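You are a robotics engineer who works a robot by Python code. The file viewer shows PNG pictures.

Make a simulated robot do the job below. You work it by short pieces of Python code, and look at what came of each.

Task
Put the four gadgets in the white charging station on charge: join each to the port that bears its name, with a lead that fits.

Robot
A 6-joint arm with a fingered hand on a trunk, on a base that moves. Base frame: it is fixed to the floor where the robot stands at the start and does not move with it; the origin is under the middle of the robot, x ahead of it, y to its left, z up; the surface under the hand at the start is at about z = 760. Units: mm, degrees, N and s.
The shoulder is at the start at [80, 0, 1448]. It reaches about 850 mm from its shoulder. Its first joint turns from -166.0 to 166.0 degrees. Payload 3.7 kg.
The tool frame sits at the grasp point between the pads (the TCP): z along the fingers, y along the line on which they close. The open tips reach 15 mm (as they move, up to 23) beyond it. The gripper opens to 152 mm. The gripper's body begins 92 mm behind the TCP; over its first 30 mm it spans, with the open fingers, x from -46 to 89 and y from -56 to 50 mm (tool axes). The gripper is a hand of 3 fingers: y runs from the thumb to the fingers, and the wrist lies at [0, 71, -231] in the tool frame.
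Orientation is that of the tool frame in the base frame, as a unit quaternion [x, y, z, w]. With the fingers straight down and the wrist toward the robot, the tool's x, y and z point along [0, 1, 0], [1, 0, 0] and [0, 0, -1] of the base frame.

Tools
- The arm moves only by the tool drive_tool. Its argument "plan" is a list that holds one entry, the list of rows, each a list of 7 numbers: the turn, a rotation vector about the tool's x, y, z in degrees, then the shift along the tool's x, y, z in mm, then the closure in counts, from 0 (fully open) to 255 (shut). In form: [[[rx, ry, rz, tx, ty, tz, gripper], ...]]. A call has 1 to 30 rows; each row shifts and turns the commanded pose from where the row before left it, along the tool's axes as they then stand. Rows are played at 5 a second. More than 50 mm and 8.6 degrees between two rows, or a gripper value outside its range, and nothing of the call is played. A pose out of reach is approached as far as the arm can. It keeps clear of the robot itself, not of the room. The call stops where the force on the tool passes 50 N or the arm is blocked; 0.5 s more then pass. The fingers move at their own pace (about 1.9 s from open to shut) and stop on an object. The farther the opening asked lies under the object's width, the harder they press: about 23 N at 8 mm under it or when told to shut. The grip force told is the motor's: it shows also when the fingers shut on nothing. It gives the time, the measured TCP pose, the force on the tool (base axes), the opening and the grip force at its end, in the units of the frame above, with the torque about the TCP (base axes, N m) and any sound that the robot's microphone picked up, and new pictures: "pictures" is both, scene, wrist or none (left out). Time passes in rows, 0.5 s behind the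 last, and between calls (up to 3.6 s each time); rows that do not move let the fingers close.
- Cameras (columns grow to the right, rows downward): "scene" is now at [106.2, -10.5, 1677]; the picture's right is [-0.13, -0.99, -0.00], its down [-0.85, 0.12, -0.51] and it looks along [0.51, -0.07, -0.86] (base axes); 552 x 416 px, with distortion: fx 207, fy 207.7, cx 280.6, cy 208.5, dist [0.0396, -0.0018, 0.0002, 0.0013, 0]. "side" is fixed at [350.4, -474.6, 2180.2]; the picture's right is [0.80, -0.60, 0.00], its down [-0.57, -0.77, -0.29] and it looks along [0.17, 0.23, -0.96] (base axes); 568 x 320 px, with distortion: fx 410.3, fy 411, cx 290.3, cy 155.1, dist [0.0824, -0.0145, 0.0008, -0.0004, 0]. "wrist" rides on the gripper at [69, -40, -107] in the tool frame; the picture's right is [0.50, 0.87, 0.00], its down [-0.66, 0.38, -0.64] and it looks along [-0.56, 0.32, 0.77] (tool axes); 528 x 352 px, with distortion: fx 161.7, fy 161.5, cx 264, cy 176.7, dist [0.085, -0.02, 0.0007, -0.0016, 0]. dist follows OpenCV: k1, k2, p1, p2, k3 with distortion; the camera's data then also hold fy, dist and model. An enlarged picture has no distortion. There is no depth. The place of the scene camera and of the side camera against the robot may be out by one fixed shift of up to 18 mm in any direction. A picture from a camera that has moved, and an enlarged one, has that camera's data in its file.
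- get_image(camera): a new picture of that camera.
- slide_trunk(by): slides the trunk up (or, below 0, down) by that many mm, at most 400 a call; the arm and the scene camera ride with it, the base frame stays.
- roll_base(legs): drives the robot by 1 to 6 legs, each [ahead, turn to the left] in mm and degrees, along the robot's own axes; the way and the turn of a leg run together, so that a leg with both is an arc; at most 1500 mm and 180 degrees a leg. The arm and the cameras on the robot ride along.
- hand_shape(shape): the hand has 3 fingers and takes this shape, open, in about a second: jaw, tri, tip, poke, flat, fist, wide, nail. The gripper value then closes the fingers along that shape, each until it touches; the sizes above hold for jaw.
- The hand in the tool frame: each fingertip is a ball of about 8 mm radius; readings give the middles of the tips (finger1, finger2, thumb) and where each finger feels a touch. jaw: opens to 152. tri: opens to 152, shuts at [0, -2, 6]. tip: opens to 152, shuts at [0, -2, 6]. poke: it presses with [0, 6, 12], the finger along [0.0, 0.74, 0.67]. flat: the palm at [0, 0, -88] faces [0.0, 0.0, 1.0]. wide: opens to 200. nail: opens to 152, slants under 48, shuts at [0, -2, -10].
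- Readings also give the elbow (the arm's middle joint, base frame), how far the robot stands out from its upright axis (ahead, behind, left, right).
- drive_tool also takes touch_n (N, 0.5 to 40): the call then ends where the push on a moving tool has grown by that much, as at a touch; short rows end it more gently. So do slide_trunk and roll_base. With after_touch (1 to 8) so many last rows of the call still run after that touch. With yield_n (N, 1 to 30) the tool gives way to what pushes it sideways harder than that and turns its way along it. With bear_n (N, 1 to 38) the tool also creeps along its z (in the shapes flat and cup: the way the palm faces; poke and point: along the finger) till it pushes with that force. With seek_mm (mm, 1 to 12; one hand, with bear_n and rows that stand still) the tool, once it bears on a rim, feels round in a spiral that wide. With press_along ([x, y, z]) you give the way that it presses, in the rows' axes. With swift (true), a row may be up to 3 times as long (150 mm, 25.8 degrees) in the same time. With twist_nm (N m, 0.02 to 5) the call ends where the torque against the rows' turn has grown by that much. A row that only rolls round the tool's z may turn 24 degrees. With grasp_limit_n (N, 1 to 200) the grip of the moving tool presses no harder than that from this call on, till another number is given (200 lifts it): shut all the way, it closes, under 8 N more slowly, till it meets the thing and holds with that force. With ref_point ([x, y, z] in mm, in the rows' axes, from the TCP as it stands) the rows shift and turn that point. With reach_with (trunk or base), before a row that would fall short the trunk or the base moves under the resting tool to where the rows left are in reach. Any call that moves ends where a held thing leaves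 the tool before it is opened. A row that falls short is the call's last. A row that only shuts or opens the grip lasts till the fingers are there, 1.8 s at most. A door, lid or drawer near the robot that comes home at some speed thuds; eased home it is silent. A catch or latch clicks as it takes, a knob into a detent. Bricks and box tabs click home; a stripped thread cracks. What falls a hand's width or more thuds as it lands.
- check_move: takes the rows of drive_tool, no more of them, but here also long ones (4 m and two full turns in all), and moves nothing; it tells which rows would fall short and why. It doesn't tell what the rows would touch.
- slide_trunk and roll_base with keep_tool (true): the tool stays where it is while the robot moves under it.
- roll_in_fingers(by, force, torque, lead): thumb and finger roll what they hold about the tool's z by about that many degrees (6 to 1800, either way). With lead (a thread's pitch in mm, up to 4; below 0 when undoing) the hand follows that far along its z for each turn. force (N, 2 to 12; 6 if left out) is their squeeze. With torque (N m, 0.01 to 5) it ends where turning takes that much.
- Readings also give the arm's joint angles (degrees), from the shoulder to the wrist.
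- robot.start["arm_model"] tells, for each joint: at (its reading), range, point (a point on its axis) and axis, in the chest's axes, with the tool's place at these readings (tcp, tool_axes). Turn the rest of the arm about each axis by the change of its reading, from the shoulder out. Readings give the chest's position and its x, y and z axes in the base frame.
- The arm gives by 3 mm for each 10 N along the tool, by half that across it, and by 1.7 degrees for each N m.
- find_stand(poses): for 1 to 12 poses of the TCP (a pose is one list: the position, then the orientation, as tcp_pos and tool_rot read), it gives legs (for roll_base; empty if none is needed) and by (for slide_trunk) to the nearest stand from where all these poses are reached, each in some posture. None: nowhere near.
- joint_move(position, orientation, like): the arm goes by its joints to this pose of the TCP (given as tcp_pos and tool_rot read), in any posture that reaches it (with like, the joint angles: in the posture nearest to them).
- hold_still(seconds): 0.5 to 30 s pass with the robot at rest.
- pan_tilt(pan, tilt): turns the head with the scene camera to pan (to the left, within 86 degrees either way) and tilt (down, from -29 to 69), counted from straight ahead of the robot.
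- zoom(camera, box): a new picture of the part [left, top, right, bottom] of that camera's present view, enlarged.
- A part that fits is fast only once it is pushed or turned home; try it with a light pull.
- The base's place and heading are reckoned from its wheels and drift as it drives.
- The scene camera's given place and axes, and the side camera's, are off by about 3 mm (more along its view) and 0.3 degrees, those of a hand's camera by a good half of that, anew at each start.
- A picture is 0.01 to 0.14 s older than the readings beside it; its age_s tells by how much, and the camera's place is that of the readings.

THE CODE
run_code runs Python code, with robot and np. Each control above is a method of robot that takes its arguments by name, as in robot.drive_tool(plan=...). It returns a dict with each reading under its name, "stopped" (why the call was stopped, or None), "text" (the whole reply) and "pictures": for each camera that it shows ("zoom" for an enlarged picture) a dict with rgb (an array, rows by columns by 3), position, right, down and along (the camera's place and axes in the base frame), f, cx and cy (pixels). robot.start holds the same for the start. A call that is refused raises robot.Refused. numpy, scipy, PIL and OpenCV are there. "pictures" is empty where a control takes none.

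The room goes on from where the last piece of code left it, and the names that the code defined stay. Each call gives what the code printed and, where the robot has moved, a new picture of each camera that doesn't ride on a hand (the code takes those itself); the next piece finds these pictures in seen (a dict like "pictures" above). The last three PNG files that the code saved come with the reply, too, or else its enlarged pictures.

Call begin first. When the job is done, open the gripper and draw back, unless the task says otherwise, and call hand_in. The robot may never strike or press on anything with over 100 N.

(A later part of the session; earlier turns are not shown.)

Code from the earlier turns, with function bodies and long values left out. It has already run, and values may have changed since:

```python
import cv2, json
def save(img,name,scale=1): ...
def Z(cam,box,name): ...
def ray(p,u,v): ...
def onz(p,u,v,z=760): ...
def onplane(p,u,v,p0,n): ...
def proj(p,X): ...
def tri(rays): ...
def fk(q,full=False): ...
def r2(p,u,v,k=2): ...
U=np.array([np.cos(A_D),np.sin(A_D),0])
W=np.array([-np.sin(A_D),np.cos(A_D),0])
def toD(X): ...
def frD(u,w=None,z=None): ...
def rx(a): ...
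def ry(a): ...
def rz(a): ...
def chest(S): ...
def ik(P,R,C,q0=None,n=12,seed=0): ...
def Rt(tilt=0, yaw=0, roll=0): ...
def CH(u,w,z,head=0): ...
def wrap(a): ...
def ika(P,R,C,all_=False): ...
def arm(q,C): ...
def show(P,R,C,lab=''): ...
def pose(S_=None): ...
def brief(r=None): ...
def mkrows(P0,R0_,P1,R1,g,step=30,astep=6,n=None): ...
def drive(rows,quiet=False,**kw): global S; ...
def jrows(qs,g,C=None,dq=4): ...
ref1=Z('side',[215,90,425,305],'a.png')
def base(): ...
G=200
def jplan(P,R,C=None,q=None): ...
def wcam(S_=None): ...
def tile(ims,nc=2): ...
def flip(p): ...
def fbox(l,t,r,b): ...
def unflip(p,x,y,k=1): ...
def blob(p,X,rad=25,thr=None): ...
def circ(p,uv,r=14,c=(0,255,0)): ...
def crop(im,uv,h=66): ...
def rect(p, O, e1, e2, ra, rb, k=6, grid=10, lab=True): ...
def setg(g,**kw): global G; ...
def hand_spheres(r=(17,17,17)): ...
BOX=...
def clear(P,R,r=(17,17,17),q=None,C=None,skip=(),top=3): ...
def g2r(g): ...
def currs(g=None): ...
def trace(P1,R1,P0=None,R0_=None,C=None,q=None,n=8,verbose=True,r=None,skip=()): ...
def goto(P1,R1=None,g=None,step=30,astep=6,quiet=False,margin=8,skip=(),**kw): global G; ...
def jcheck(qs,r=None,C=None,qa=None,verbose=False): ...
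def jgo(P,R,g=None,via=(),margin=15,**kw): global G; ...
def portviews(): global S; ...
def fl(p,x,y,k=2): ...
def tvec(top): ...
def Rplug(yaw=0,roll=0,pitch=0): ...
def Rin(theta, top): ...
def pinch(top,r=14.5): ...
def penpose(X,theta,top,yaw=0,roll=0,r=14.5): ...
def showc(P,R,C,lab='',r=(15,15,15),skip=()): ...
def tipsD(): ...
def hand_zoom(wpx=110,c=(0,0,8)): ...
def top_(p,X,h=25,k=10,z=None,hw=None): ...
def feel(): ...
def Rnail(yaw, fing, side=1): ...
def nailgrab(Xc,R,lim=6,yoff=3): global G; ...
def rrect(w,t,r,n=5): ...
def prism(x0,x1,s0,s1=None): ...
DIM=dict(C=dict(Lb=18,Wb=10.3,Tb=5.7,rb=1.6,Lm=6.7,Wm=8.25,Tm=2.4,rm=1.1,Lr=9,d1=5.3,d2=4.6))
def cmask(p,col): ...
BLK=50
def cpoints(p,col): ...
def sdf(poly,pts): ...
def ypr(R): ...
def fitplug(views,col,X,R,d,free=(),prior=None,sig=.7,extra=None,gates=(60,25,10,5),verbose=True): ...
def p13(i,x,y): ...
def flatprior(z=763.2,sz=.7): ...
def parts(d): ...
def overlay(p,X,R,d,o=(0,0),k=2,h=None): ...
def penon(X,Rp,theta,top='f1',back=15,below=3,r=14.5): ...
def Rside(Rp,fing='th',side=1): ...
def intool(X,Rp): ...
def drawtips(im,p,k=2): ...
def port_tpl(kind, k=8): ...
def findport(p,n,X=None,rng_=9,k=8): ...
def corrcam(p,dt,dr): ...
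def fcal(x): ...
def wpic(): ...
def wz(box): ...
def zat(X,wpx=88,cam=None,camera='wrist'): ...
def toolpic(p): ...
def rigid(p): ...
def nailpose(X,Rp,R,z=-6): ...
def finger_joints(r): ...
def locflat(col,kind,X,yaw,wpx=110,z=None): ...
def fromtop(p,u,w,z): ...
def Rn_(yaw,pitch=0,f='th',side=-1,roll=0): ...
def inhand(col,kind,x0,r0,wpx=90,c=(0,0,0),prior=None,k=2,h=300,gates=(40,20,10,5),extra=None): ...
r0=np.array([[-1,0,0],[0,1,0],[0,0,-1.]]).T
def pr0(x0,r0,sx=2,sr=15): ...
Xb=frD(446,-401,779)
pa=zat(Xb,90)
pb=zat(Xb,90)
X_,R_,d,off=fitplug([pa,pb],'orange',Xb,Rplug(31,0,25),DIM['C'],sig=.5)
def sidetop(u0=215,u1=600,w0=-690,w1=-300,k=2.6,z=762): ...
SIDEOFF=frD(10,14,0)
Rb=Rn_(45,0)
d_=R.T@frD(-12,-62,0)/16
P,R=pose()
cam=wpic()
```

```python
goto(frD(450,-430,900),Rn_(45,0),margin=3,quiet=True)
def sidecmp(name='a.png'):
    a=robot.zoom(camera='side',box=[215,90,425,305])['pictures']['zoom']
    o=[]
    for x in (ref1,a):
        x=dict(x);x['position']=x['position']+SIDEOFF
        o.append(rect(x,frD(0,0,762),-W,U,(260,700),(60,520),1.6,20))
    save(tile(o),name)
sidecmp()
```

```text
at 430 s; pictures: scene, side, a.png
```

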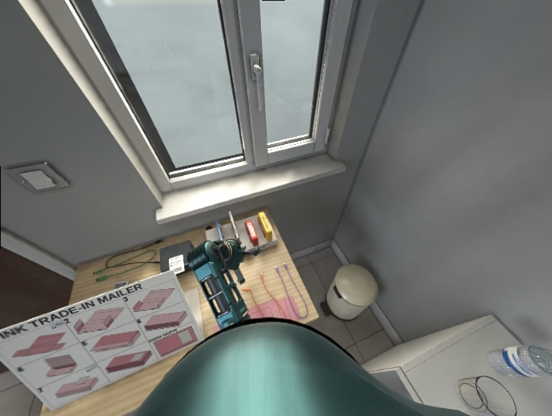

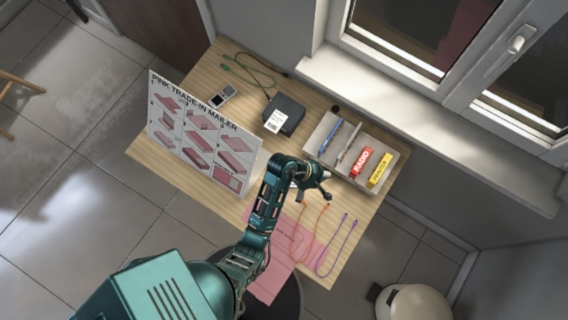

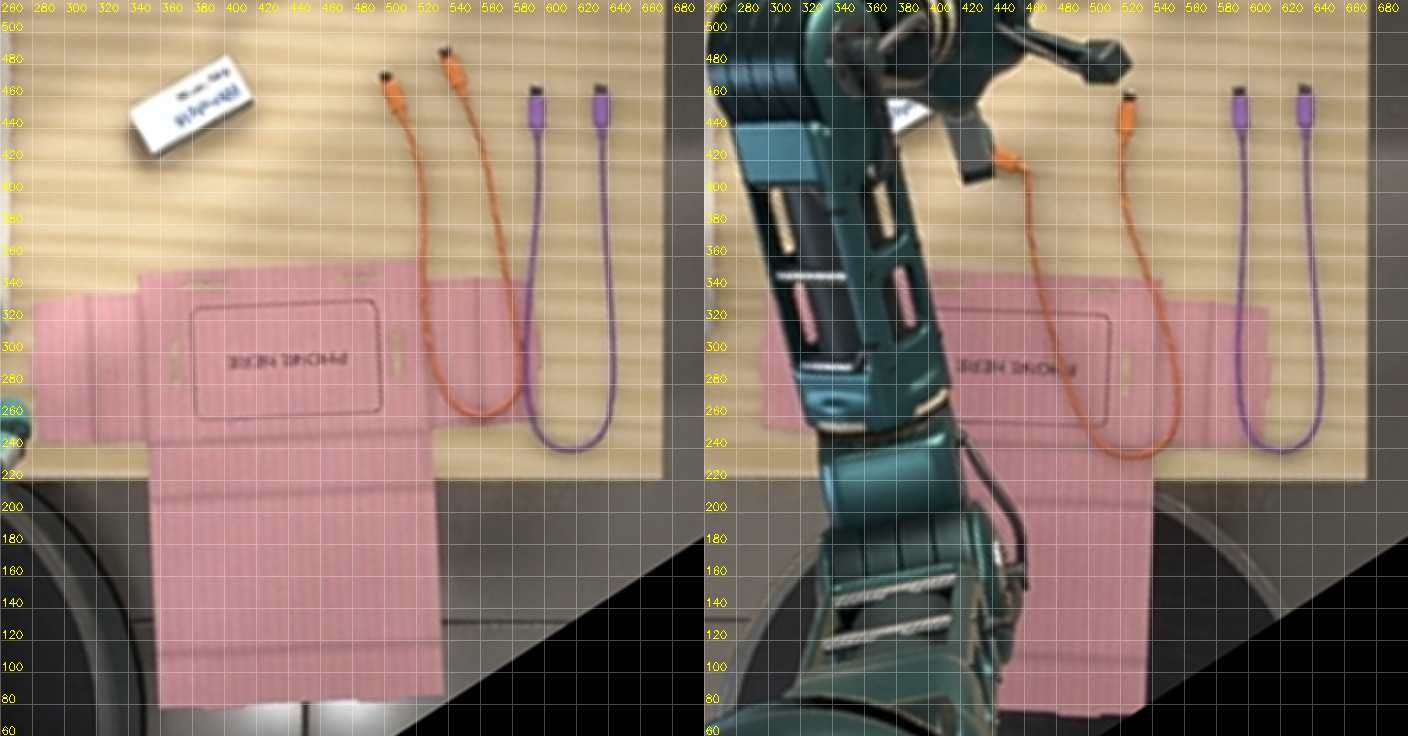

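```python
goto(frD(400,-470,880),Rn_(45,0),margin=3,quiet=True)
S=robot.hand_shape(shape='tip');setg(215)
Rb=Rn_(45,0)
goto(frD(310,-430,800),Rb,margin=3,quiet=True)
goto(frD(310,-430,783),Rb,margin=0,skip=('desk',),touch_n=2,step=8,quiet=True)
goto(frD(310,-430,770),Rb,margin=0,skip=('desk',),touch_n=1.5,step=.8);feel()
P,R=pose();rows=mkrows(P,R,P+frD(5,18,0),Rn_(49,0),G,n=10)
drive([[0,0,0,0,0,0,G]]*4+rows,bear_n=3)
P,R=pose();goto(P+[0,0,30],R,margin=0,skip=('desk',),step=6,quiet=True)
goto(frD(450,-430,900),Rn_(45,0),margin=3,quiet=True)
sidecmp()
```

```text
t440 stop: stopped in row 9: the force on the tool changed by as much as was asked; the commanded pose now lies on the row's line, as far along as the tool got | D [ 309.4 -430.1  778.4] F [0.2 0.3 0.1] T [0.02 0.02 0.01] grip 23.1 0.0 q [ -32.  -16.    0.  105.  -37.  -74. -109.]
    {'touch': [None, [-17.0, 8.7, 16.1], None], "joints allow a turn about the tool's z of": [60.0, -30.0], 'stops so far': '2, the hardest at 54 N', 'stopped in row 9': "the force on the tool changed by as much as was asked; the commanded pose now lies on the row's line, as far along as the tool got"}
tips [[16.7, 10.0, 6.4], [-17.0, 9.4, 5.7], [-0.3, -20.7, 5.4]] touch [None, [-17.0, 8.7, 16.1], None]
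  tipsD [[290.5, -434.7, 772.0], [314.9, -411.4, 772.7], [324.2, -444.5, 773.0]]  touchD [None, [315.3, -411.9, 762.3], None]
t444 stop: None | D [ 314.3 -412.   776.7] F [-0.3 -1.6  2. ] T [-0.03  0.01 -0.02] grip 24.4 0.0 q [ -36.  -14.    0.  104.  -38.  -74. -109.]
    {'touch': [[15.2, 12.1, 15.7], [-15.0, 10.5, 14.9], [-2.9, -22.5, 15.6]], "joints allow a turn about the tool's z of": [70.0, -40.0], 'stops so far': '2, the hardest at 54 N'}
at 447 s; pictures: scene, side, a.png
```

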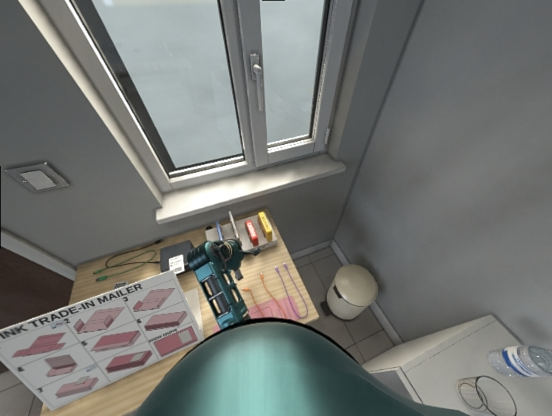

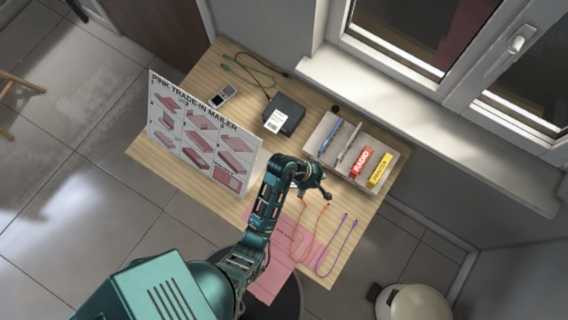

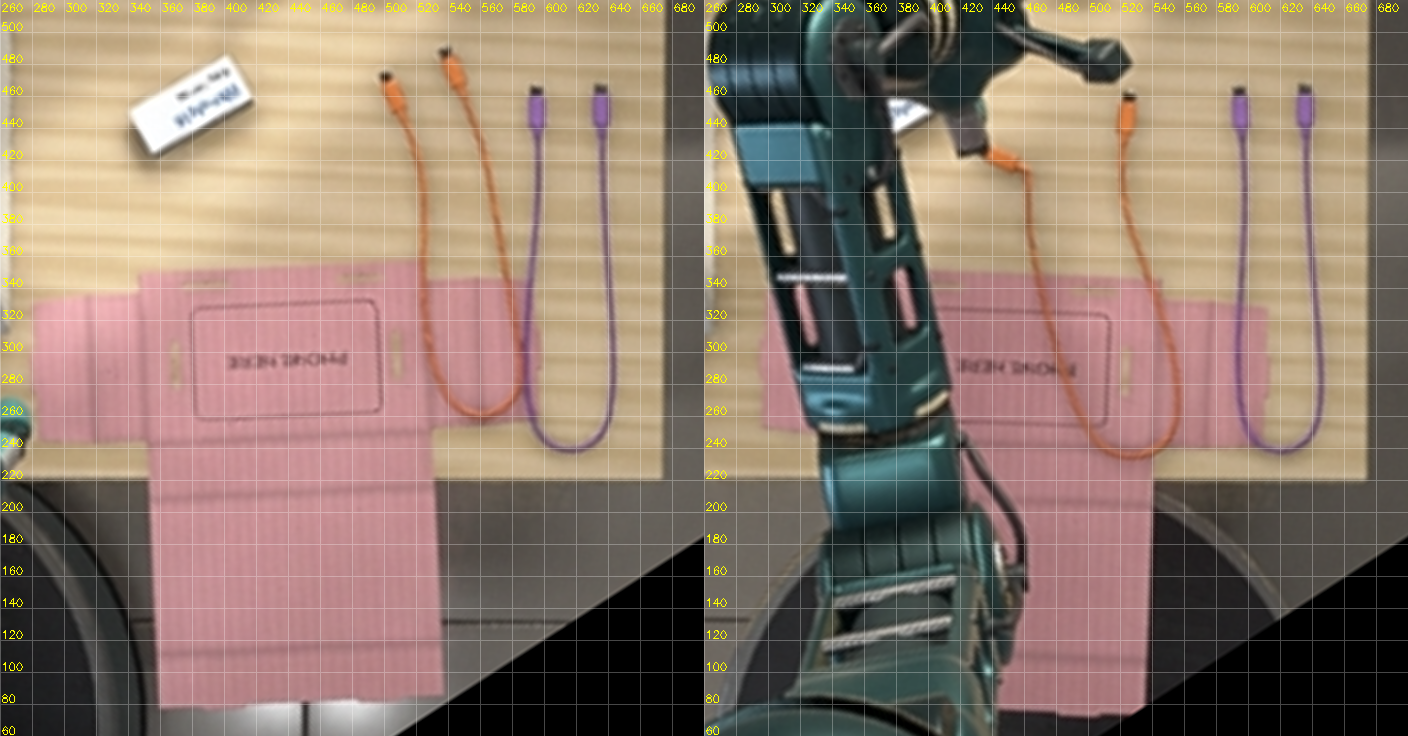

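```python
C=chest(S);print(toD(C[0]))
del BOX['ear']
for yaw in (76,66):
  for top in ('f1','th'):
    P,R=penon(frD(456.5,-418,782)+Rplug(yaw)@[15.5,0,0],Rplug(yaw),60,top,15,0)
    showc(P,R,C,'%s %d'%(top,yaw))
  showc(frD(458,-412,778),Rn_(yaw,0),C,'nail',(26,26,26))
```

```text
[  -8.21 -434.65 1384.8 ]
f1 76 none
th 76 none
nail [ -21.    5.    0.   84.  -19.  -53. -150.] 22 [ 132. -439. 1048.] [ 389. -395. 1009.] [(4.0, 'desk', 'f1'), (41.7, 'phone', 'th'), (41.7, 'station', 'th')]
nail [-21.   5.   0.  84. 161.  53.  30.] 2 [ 132. -439. 1048.] [ 389. -395. 1009.] [(4.0, 'desk', 'f1'), (41.7, 'phone', 'th'), (41.7, 'station', 'th')]
f1 66 [ 12.  29.   0.  30.  31. -97. -55.] 18 [ 250. -528. 1103.] [ 438. -610.  937.] [(13.8, 'desk', 'f2'), (76.2, 'station', 'f2'), (79.8, 'reader', 'f2')]
th 66 none
nail [ -23.    6.    0.   83.  -26.  -58. -136.] 36 [ 138. -436. 1049.] [ 393. -383. 1009.] [(4.0, 'desk', 'f1'), (44.8, 'station', 'th'), (47.3, 'phone', 'th')]
at 447 s; pictures: none, as the robot has not moved
```

```python
for dz in (-60,-120,-180):
  C2=(C[0]+[0,0,dz],C[1])
  for yaw in (76,68):
    for top in ('f1','th'):
      P,R=penon(frD(456.5,-418,782)+Rplug(yaw)@[15.5,0,0],Rplug(yaw),60,top,15,0)
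      for q,m in ika(P,R,C2):
        if abs(q[0])<90: print(dz,top,yaw,q.round(),round(m),*arm(q,C2),clear(P,R,(20,20,20),q,C2))
```

```text
-60 th 68 [  21.   20.    0.   37.   93. -104.   58.] 11 [ 198. -530. 1017.] [ 368. -637.  845.] [(11.6, 'desk', 'f1'), (57.0, 'radio', 'cam'), (62.5, 'reader', 'cam')]
-120 th 76 [  20.   19.    0.   55.   95. -109.   76.] 6 [ 192. -523.  953.] [ 399. -647.  845.] [(11.6, 'desk', 'f1'), (44.9, 'radio', 'cam'), (47.5, 'reader', 'cam')]
-120 th 68 [  21.   12.    0.   65.   98. -102.   79.] 13 [ 159. -506.  938.] [ 368. -637.  845.] [(11.6, 'desk', 'f1'), (57.0, 'radio', 'cam'), (62.5, 'reader', 'cam')]
-180 th 76 [  20.   15.    0.   74.  100. -107.   92.] 8 [ 175. -513.  884.] [ 399. -647.  845.] [(11.6, 'desk', 'f1'), (44.9, 'radio', 'cam'), (47.5, 'reader', 'cam')]
-180 th 68 [  21.    9.    0.   82.  100. -100.   93.] 15 [ 146. -497.  874.] [ 368. -637.  845.] [(11.6, 'desk', 'f1'), (57.0, 'radio', 'cam'), (62.5, 'reader', 'cam')]
at 447 s; pictures: none, as the robot has not moved
```

```python
BOX['ear']=([421,-418,760],[482,-343,779])
goto(frD(420,-510,880),Rn_(20,0),margin=3,quiet=True)
S=robot.hand_shape(shape='nail');setg(195)
Rn=Rn_(-3,0)
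goto(frD(452,-524,792),Rn,margin=5,touch_n=5);S=robot.hold_still(seconds=.5)
Xo,Ro,im=locflat('orange','C',frD(461,-524,763),-3);save(im,'a.png')
def nailpick(Xo,Ro,Rn,d,lift=24,lim=6):
    cen=Xo-d['Lb']/2*Ro[:,0];P,R=pose()
    cen=cen+1.0*(R@np.array([.866,-.5,0]))
    nailgrab(cen,Rn,lim)
    P,R=pose();goto(P+[0,0,lift],R,step=6,margin=0,skip=('desk',),quiet=True);feel()
nailpick(Xo,Ro,Rn_(ypr(Ro)[0],0),DIM['C'])
z2=hand_zoom(110,(0,0,0));save(z2['rgb'],'b.png',1.5)
```

```text
t456 stop: None | D [ 451.8 -524.6  792.4] F [ 0.1 -0.3  0.6] T [-0.   -0.01 -0.05] grip 34.7 0.0 q [-11.  15.   0.  73. -40. -90. -87.]
    {"joints allow a turn about the tool's z of": [70.0, -70.0], 'stops so far': '2, the hardest at 54 N'}
fit D [ 459.4 -524.3  763.1] ypr [-6.2 -0.1 -0. ] n [152] cost 3.2 sd [0.25 0.19 0.3  0.5  0.7  0.61] {} off mm [[0.0, 0.0]]
t458 stop: None | D [ 450.5 -521.1  768.1] F [-0.4  0.5  0. ] T [ 0.01  0.03 -0.03] grip 34.7 0.0 q [-12.  17.   0.  66. -40. -88. -80.]
    {"joints allow a turn about the tool's z of": [270.0, -80.0], 'stops so far': '2, the hardest at 54 N'}
t461 stop: stopped in row 13: the force on the tool changed by as much as was asked; the commanded pose now lies on the row's line, as far along as the tool got | D [ 449.5 -521.   757.7] F [0.4 0.1 0.9] T [0.   0.01 0.  ] grip 35.5 0.1 q [-12.  17.   0.  62. -40. -86. -78.]
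    {'touch': [[21.6, 12.9, -2.3], None, [-0.5, -25.7, -2.0]], "joints allow a turn about the tool's z of": [270.0, -80.0], 'stops so far': '2, the hardest at 54 N', 'stopped in row 13': "the force on the tool changed by as much as was asked; the commanded pose now lies on the row's line, as far along as the tool got"}
tips [[22.1, 12.9, -10.1], [-21.8, 13.5, -10.0], [0.0, -26.2, -9.8]] touch [[21.6, 12.9, -2.3], None, [-0.5, -25.7, -2.0]]
  tipsD [[428.9, -505.8, 767.8], [472.6, -509.9, 767.7], [446.6, -547.0, 767.5]]  touchD [[429.4, -505.8, 760.0], None, [447.2, -546.6, 759.7]]
t464 stop: None | D [ 449.4 -520.9  757.4] F [-0.4 -0.1  2.5] T [-0.06  0.01  0.01] grip 12.0 5.5 q [-12.  17.   0.  62. -40. -86. -78.]
    {'mean force': [-0.12, -0.05, 2.87], 'touch': [[8.5, 0.7, -4.0], [-9.5, 0.2, -4.8], [0.4, -10.2, -6.2]], "joints allow a turn about the tool's z of": [270.0, -80.0], 'stops so far': '2, the hardest at 54 N'}
tips [[10.6, 5.7, -10.3], [-11.1, 5.9, -9.8], [0.0, -15.0, -10.3]] touch [[8.5, 0.7, -4.0], [-9.5, 0.2, -4.8], [0.4, -10.2, -6.2]]
  tipsD [[439.5, -514.1, 767.7], [461.1, -516.2, 767.2], [447.8, -535.8, 767.7]]  touchD [[441.0, -519.3, 761.4], [458.9, -521.7, 762.2], [447.9, -531.0, 763.6]]
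tips [[10.1, 5.9, -10.5], [-10.0, 6.1, -10.8], [0.0, -15.0, -10.3]] touch [[6.7, 0.0, -4.5], [-9.2, -1.2, -6.0], [-2.6, -8.4, -5.1]]
  tipsD [[438.2, -513.6, 791.7], [458.2, -515.5, 792.0], [446.0, -535.4, 791.5]]  touchD [[440.9, -519.8, 785.7], [456.6, -522.7, 787.2], [449.3, -529.2, 786.3]]
at 465 s; pictures: scene, side, a.png, b.png
```

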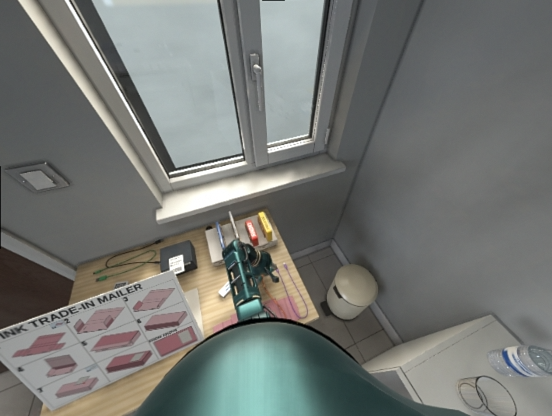

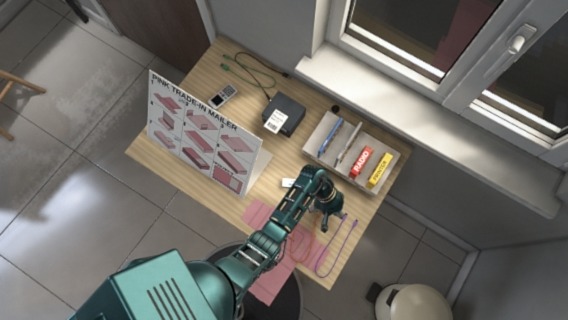

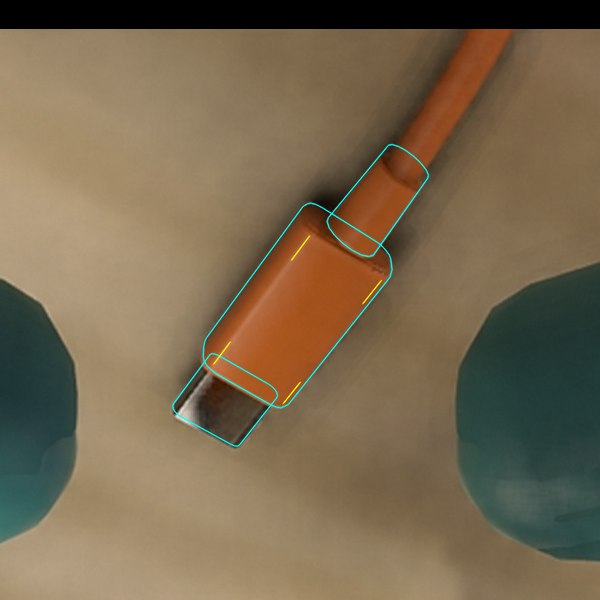

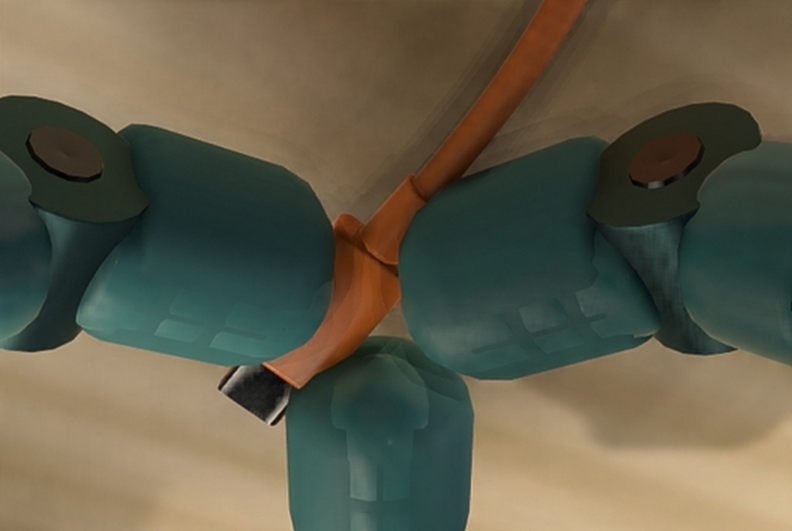

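```python
goto(frD(445,-470,810),Rn_(35,0),step=10,astep=3,margin=3,grasp_limit_n=6,quiet=True)
goto(frD(455,-418,800),Rn_(64,0),step=10,astep=3,margin=3);feel()
p=toolpic(hand_zoom(90,(0,0,0)));save(p['rgb'],'a.png',2)
e1=rigid(zat(frD(456.5,-418,779),130));save(top_(e1,frD(456,-418,779),35,8,779),'b.png')
```

```text
t471 stop: None | D [ 453.8 -417.1  800.2] F [-0.  -0.1  0.2] T [-0.02  0.06 -0.04] grip 10.8 4.3 q [ -23.    5.    0.   89.  -26.  -63. -137.]
    {'touch': [[6.6, 0.4, -4.8], [-8.7, -0.6, -6.2], [-1.7, -8.4, -4.7]], "joints allow a turn about the tool's z of": [100.0, -20.0], 'stops so far': '2, the hardest at 54 N'}
tips [[10.0, 6.2, -10.9], [-10.3, 5.8, -11.6], [0.0, -15.0, -10.3]] touch [[6.6, 0.4, -4.8], [-8.7, -0.6, -6.2], [-1.7, -8.4, -4.7]]
  tipsD [[443.8, -423.4, 811.1], [453.1, -405.3, 811.8], [467.2, -423.7, 810.5]]  touchD [[450.5, -422.9, 805.0], [458.1, -409.6, 806.4], [462.1, -419.3, 804.9]]
at 471 s; pictures: scene, side, a.png, b.png
```

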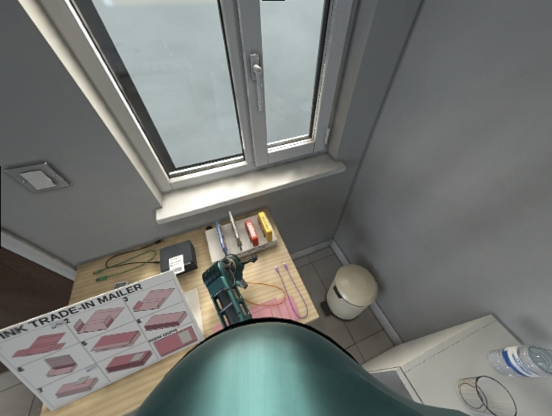

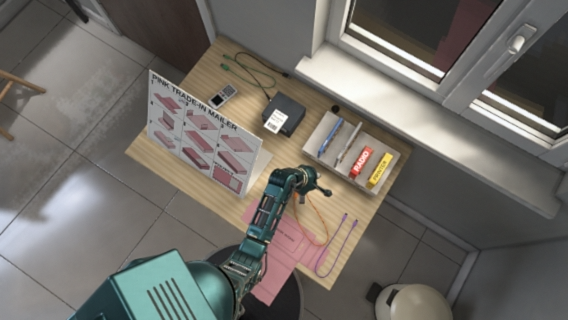

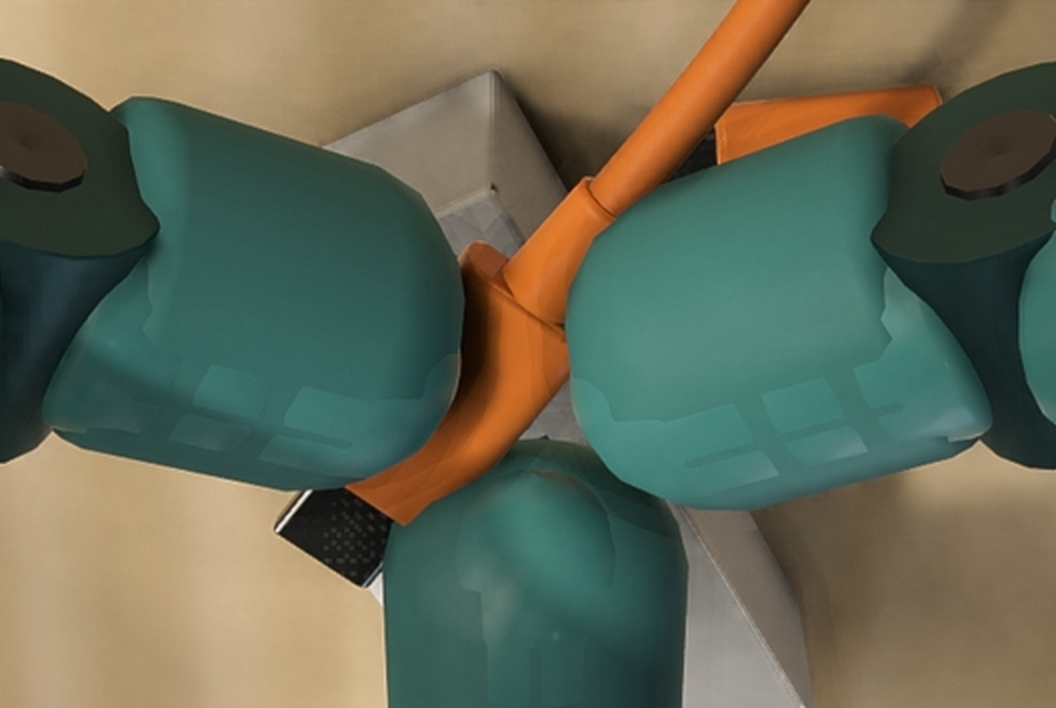

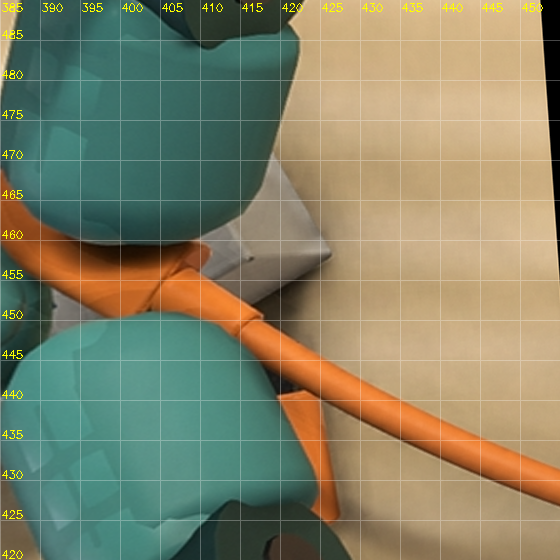

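```python
def k2(x,y,k=2): return np.array([(x+.5)/k-.5,(y+.5)/k-.5])
def nose(d,s): return (d['Lm'],s*(d['Wm']/2-d['rm']*.6),d['Tm']/2*.8)
d=DIM['C'];r1=r0@rx(25)
xh,rh,d,off=fitplug([p],'orange',np.array([-12,-5,-5.]),r1,d,prior=pr0(np.array([-11,-4.5,-5.]),r1,2.5,20),sig=.01,verbose=False,gates=(20,10,5),extra=[(0,nose(d,-1),k2(277,530)),(0,nose(d,1),k2(364,586))])
print(xh,rh.T,'rear',xh-d['Lb']*rh[:,0]);save(overlay(p,xh,rh,d,off[0],2),'a.png')
```

```text
[-12.95  -6.09  -5.91] [[-0.99 -0.1  -0.08]
 [-0.08  0.97 -0.22]
 [ 0.1  -0.21 -0.97]] rear [ 5.51 -4.29 -4.43]
at 471 s; pictures: a.png
```

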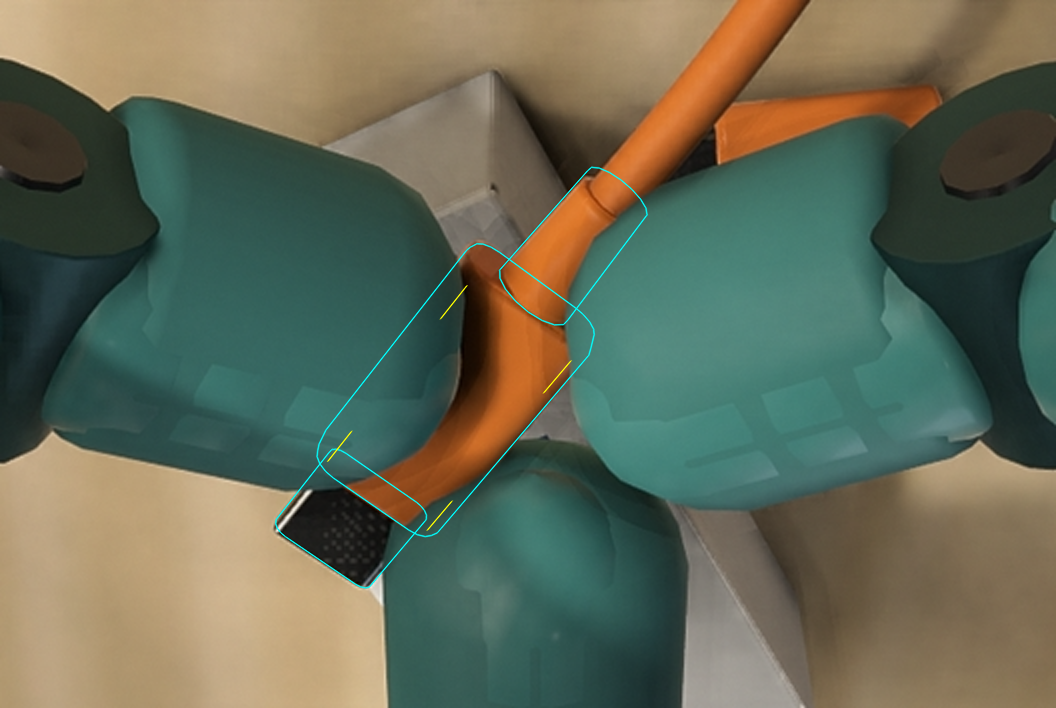

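```python
CORN=frD(457.4,-416.8,779)
def setcorner(rear_h,Rb,yaw,over=3.5,left=2.0,gopen=200):
    Rp=Rplug(yaw);T=CORN+Rp@np.array([-over,left,0])-Rb@np.array([rear_h[0],rear_h[1],0])
    T[2]=784;goto(T,Rb,step=5,margin=0,skip=('ear',),touch_n=2,quiet=True)
    T[2]=780;goto(T,Rb,step=2,margin=0,skip=('ear',),touch_n=2,quiet=True)
    P,R=pose();print('xy err',toD(P-T)[:2])
    if np.linalg.norm((P-T)[:2])>.7: goto(T,Rb,step=2,margin=0,skip=('ear',),quiet=True)
    T[2]=775.5;goto(T,Rb,step=.6,margin=0,skip=('ear',),touch_n=1.2);feel()
    z1=hand_zoom(110,(0,0,0))
    setg(gopen,grasp_limit_n=200);S_=drive([[0,0,0,0,0,0,G]]*4,True)
    z2=rigid(hand_zoom(110,(0,0,0)))
    return z1,z2
z1,z2=setcorner((5.5,-4.3),Rn_(70,0),64)
save(tile([flip(z1),flip(z2)]),'a.png',1.3)
```

```text
xy err [-0.97 -0.25]
t476 stop: stopped in row 3: the force on the tool changed by as much as was asked; the commanded pose now lies on the row's line, as far along as the tool got | D [ 452.  -412.   778.2] F [ 0.2 -0.7 -0.5] T [-0.02 -0.    0.01] grip 10.4 4.5 q [ -23.    4.    0.   85.  -24.  -56. -141.]
    {'touch': [[7.2, 0.0, -5.6], [-9.1, -1.3, -5.4], [-2.7, -8.3, -4.9]], "joints allow a turn about the tool's z of": [330.0, -20.0], 'stops so far': '2, the hardest at 54 N', 'stopped in row 3': "the force on the tool changed by as much as was asked; the commanded pose now lies on the row's line, as far along as the tool got"}
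tips [[10.0, 6.0, -9.6], [-10.0, 5.9, -10.2], [0.0, -15.0, -10.3]] touch [[7.2, 0.0, -5.6], [-9.1, -1.3, -5.4], [-2.7, -8.3, -4.9]]
  tipsD [[442.9, -419.4, 787.7], [449.8, -400.6, 788.4], [466.1, -417.1, 788.6]]  touchD [[449.5, -418.8, 783.8], [456.3, -403.9, 783.6], [460.7, -412.3, 783.2]]
at 478 s; pictures: scene, side, a.png
```

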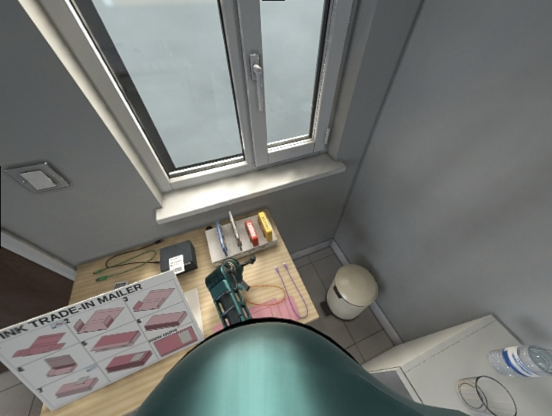

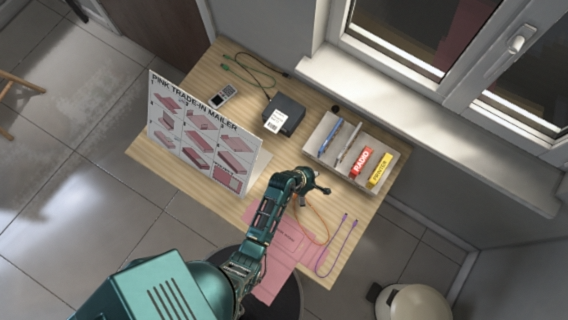

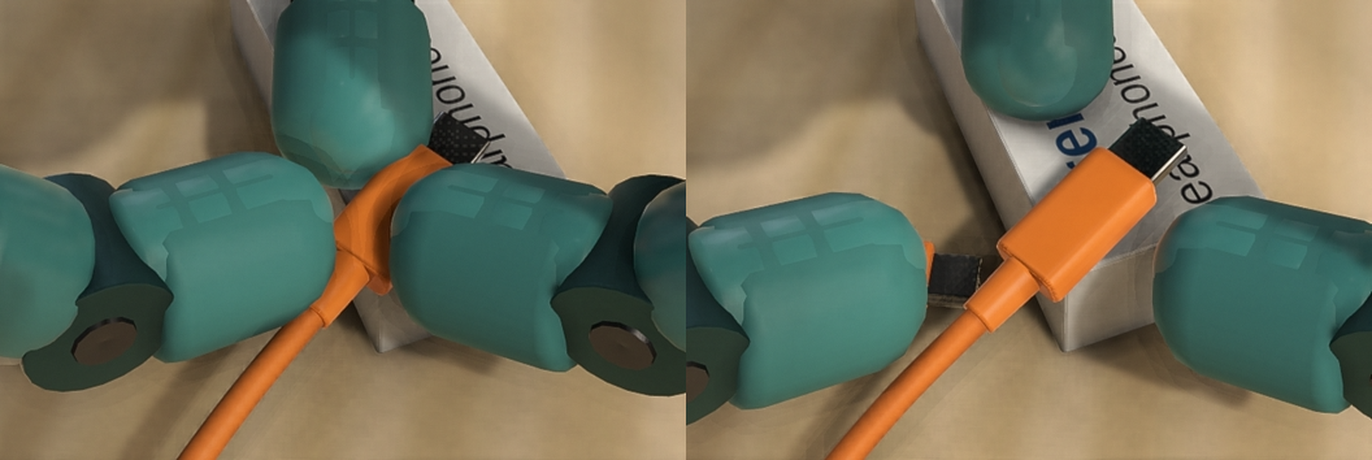

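```python
def oncorner(views,col,kind,yaw,X0=None):
    d=DIM[kind];X0=CORN+Rplug(yaw)@np.array([d['Lb']-3.5,0,d['Tb']/2]) if X0 is None else X0
    pri=lambda X,R:np.array([(X[2]-779-d['Tb']/2)/.6,ypr(R)[1]/3,ypr(R)[2]/3])
    X_,R_,d,off=fitplug(views,col,X0,Rplug(yaw),d,prior=pri,sig=.4 if len(views)>1 else .01,gates=(40,20,10,5))
    print('corner in plug frame (from rear):',R_.T@(CORN-X_)+[d['Lb'],0,0])
    return X_,R_,tile([overlay(p,X_,R_,d,o,2,300) for p,o in zip(views,off)],len(views))
Xc,Rc,im=oncorner([z2],'orange','C',62);save(im,'a.png')
P,R=pose();goto(P+[0,0,25],R,step=6,margin=0,skip=('ear',),quiet=True)
goto(frD(420,-470,880),Rn_(60,0),margin=3,quiet=True)
print(clear(*pose(),(84,84,84)))
S=robot.hand_shape(shape='tip');setg(205)
P,R=penon(Xc,Rplug(ypr(Rc)[0]),60,'f1',15,0,r=22)
showc(P,R,chest(S),'pinch',(22,22,22));showc(P+frD(-15,-25,50),R,chest(S),'above',(22,22,22))
print(S['joint angles'])
```

```text
fit D [ 462.5 -403.6  782.5] ypr [59.2  1.2  0.7] n [181] cost 6.8 sd [0.22 0.42 0.53 2.79 2.5  1.12] {} off mm [[-0.0, 0.0]]
corner in plug frame (from rear): [ 4.55 -2.41 -3.21]
[(68.3, 'radio', 'th'), (71.7, 'reader', 'th'), (84.5, 'ear', 'f2')]
pinch [  13.   20.    0.   47.   35. -101.  -46.] 14 [ 207. -511. 1076.] [ 415. -604.  941.] [(-4.5, 'ear', 'th'), (14.5, 'desk', 'f2'), (81.8, 'station', 'f2')]
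above none
[-14.6, 0.0, 0.0, 112.1, -21.3, -77.8, -149.0]
at 484 s; pictures: scene, side, a.png
```

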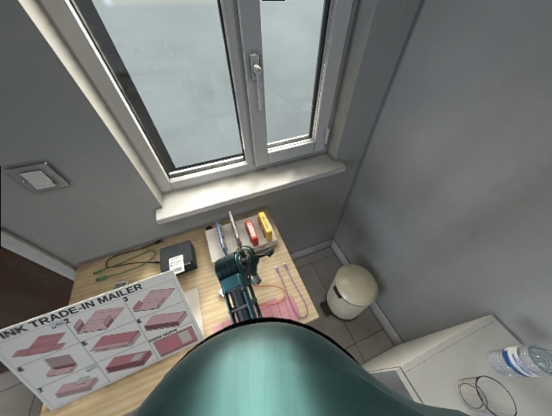

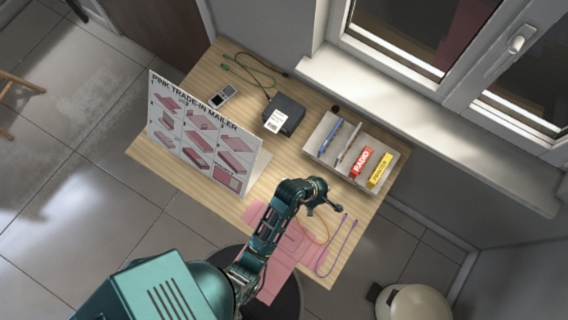

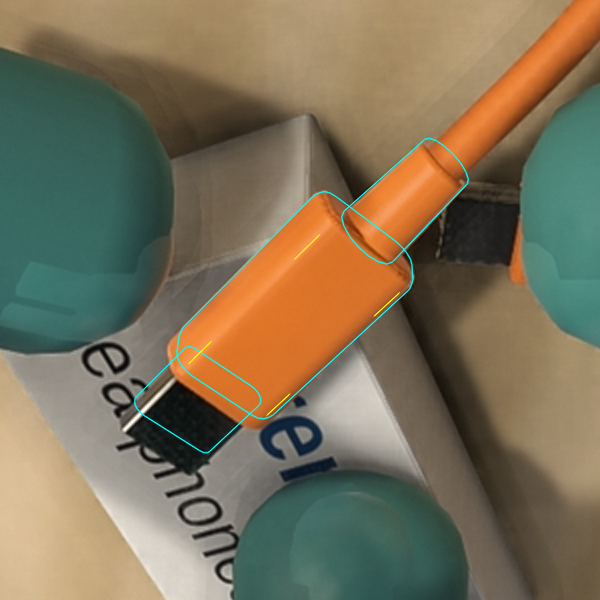

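```python
S=robot.slide_trunk(by=20,keep_tool=True)
P1,R1=penpose(frD(430,-470,850),55,'f1',20,r=22)
jgo(P1,R1)
P2,R2=penon(Xc+frD(-10,-17,24),Rplug(57),58,'f1',15,0,r=22)
print(trace(P2,R2,n=4))
goto(P2,R2,margin=3,astep=4,touch_n=4);S=robot.hold_still(seconds=.5)
pb=rigid(zat(Xc-8*Rc[:,0],100));save(pb['rgb'],'b.png',1.5)
```

```text
t494 stop: None | D [ 432.3 -468.3  862.3] F [ 0.2 -0.1  0.4] T [0.   0.03 0.01] grip 29.4 0.2 q [ 19.  -6.   0.  96.  44. -98.  -5.]
    {"joints allow a turn about the tool's z of": [170.0, -160.0], 'stops so far': '2, the hardest at 54 N'}
   0.25 [  19.   -1.    0.   88.   43. -102.  -14.] 13 [  93. -465. 1060.] [ 317. -596. 1010.] [(56.6, 'ear', 'th'), (70.4, 'desk', 'f2')]
   0.5 [  18.    4.    0.   79.   41. -105.  -23.] 10 [ 120. -480. 1064.] [ 342. -606.  997.] [(43.9, 'ear', 'th'), (59.5, 'desk', 'f2')]
   0.75 [  17.   10.    0.   69.   38. -106.  -32.] 9 [ 150. -494. 1071.] [ 370. -612.  984.] [(31.5, 'ear', 'th'), (48.7, 'desk', 'f2')]
   1.0 [  15.   16.    0.   56.   34. -105.  -42.] 10 [ 186. -508. 1084.] [ 400. -614.  971.] [(19.5, 'ear', 'th'), (37.9, 'desk', 'f2')]
(np.float64(8.653970239206103), (19.5, 'ear', 'th'))
t496 stop: None | D [ 443.1 -432.5  819.3] F [-0.7  0.5 -0.5] T [-0.01  0.03  0.  ] grip 29.4 0.0 q [  15.   16.    0.   57.   34. -106.  -42.]
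    {"joints allow a turn about the tool's z of": [50.0, -130.0], 'stops so far': '2, the hardest at 54 N'}
at 497 s; pictures: scene, side, b.png
```

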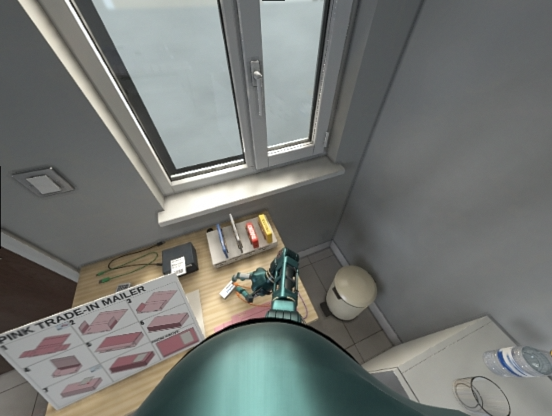

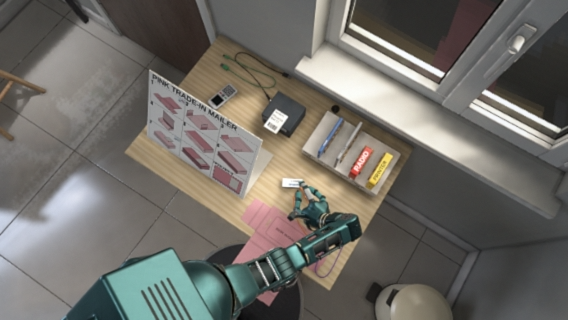

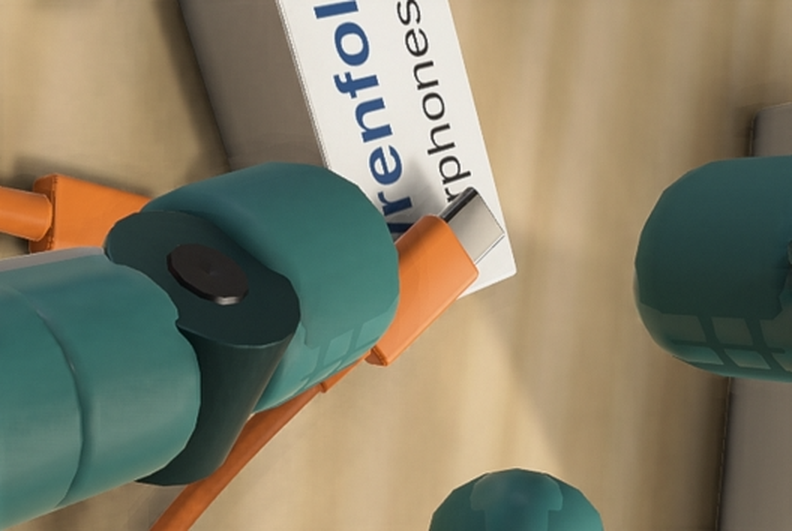

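```python
P3,R3=penon(Xc+frD(-7,-12,6),Rplug(59),60,'f1',15,0,r=22)
goto(P3,R3,margin=-3,astep=3,step=5,touch_n=2);S=robot.hold_still(seconds=.5)
pc=rigid(zat(Xc-8*Rc[:,0],100))
X_,R_,d,off=fitplug([z2,pb,pc],'orange',Xc,Rc,DIM['C'],sig=.6,gates=(20,10,5))
save(tile([overlay(p,X_,R_,d,o,2,230) for p,o in zip((z2,pb,pc),off)],3),'a.png');feel()
```

```text
t498 stop: None | D [ 449.2 -428.7  800.2] F [-0.3 -0.2 -1. ] T [ 0.03 -0.    0.  ] grip 29.4 0.0 q [ 15.  22.   0.  38.  34. -97. -50.]
    {"joints allow a turn about the tool's z of": [10.0, -130.0], 'stops so far': '2, the hardest at 54 N'}
fit D [ 462.8 -405.8  785.3] ypr [54.6 11.1 23.7] n [190, 78, 148] cost 15.8 sd [0.44 0.48 0.65 2.13 0.67 0.39] {} off mm [[-0.5, 0.6], [-0.5, 0.1], [-0.2, 0.2]]
tips [[19.5, 10.7, 6.0], [-20.7, 11.2, 5.5], [-0.6, -22.9, 5.7]] touch None
  tipsD [[457.8, -413.6, 817.6], [466.1, -439.5, 788.0], [432.5, -418.6, 788.1]]  touchD []
at 499 s; pictures: scene, side, a.png
```

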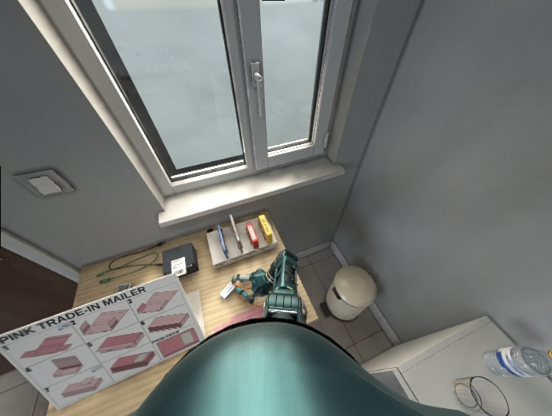

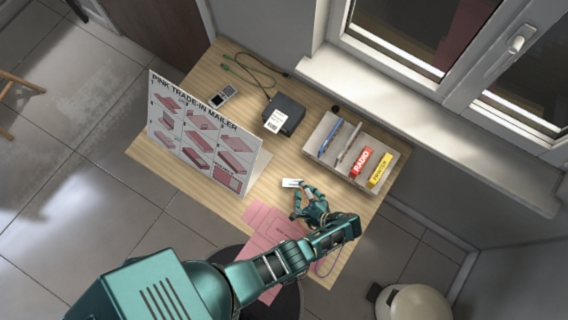

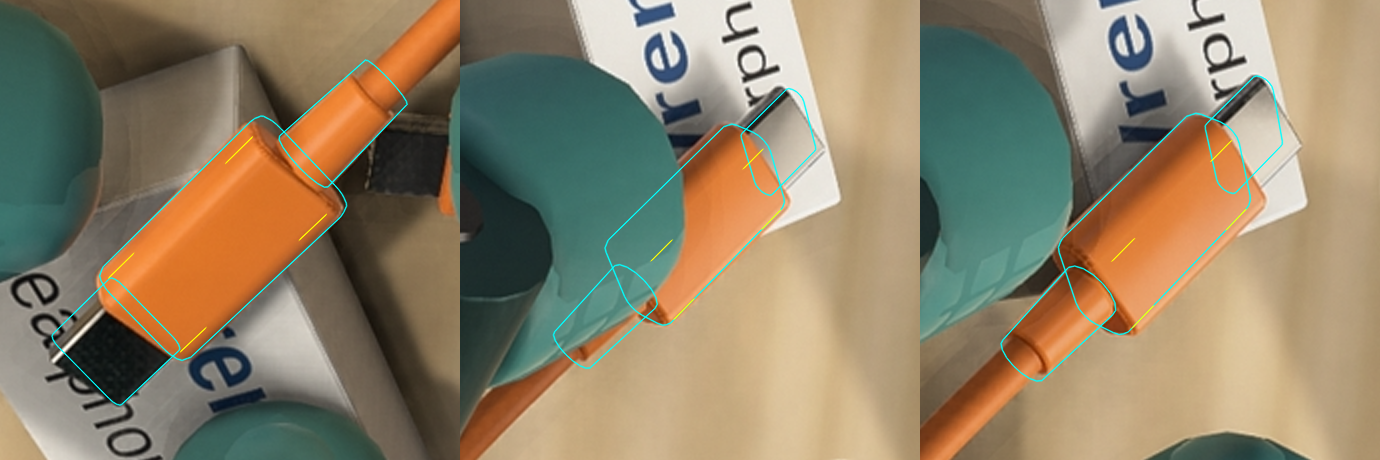

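```python
def cmask(p,col):
    im=cv2.GaussianBlur(p['rgb'],(0,0),.7);f=im.astype(float);Rr,Gg,Bb=f[...,0],f[...,1],f[...,2]
    h=cv2.cvtColor(im,cv2.COLOR_RGB2HSV).astype(float);H,Sa,V=h[...,0]*2,h[...,1]/255,h[...,2]
    if col=='orange': m=((Rr-Gg)/(Rr+5)>.285)&(Gg>Bb+4)&(V>40)
    if col=='purple': m=((np.minimum(Rr,Bb)-Gg)/(V+5)>.07)&(Bb>Rr-5)&(V>30)
    if col=='green': m=((Gg-np.maximum(Rr,Bb))/(Gg+5)>.2)&(H<150)&(V>22)
    if col=='black': m=(V<BLK)&(Sa<.4)
    occ=(H>152)&(H<205)&(Sa>.15)
    m=cv2.morphologyEx(m.astype(np.uint8),cv2.MORPH_CLOSE,np.ones((3,3)))
    return m,occ
def showpts(p,col):
    im=cv2.resize(p['rgb'],None,fx=2,fy=2)
    for x,y in cpoints(p,col): cv2.circle(im,(int(x*2+1),int(y*2+1)),1,(0,0,255),-1)
    return im
ims=[crop(showpts(p,'orange'),proj(p,Xc-10*Rc[:,0])*2,230) for p in (z2,pb,pc)]
for roll in (-15,):
    X_,R_,d,off=fitplug([z2,pb,pc],'orange',Xc+[0,0,2],Rplug(57,roll,10),DIM['C'],sig=.6,gates=(15,10,5))
    ims+=[overlay(p,X_,R_,d,o,2,230) for p,o in zip((z2,pb,pc),off)]
save(tile(ims,3),'a.png')
```

```text
fit D [ 463.  -405.6  784.8] ypr [54.4 11.5  9.5] n [190, 75, 144] cost 12.6 sd [0.43 0.48 0.65 3.91 0.68 0.33] {} off mm [[-0.3, 0.9], [-0.7, 0.1], [-0.0, 0.4]]
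at 499 s; pictures: a.png
```

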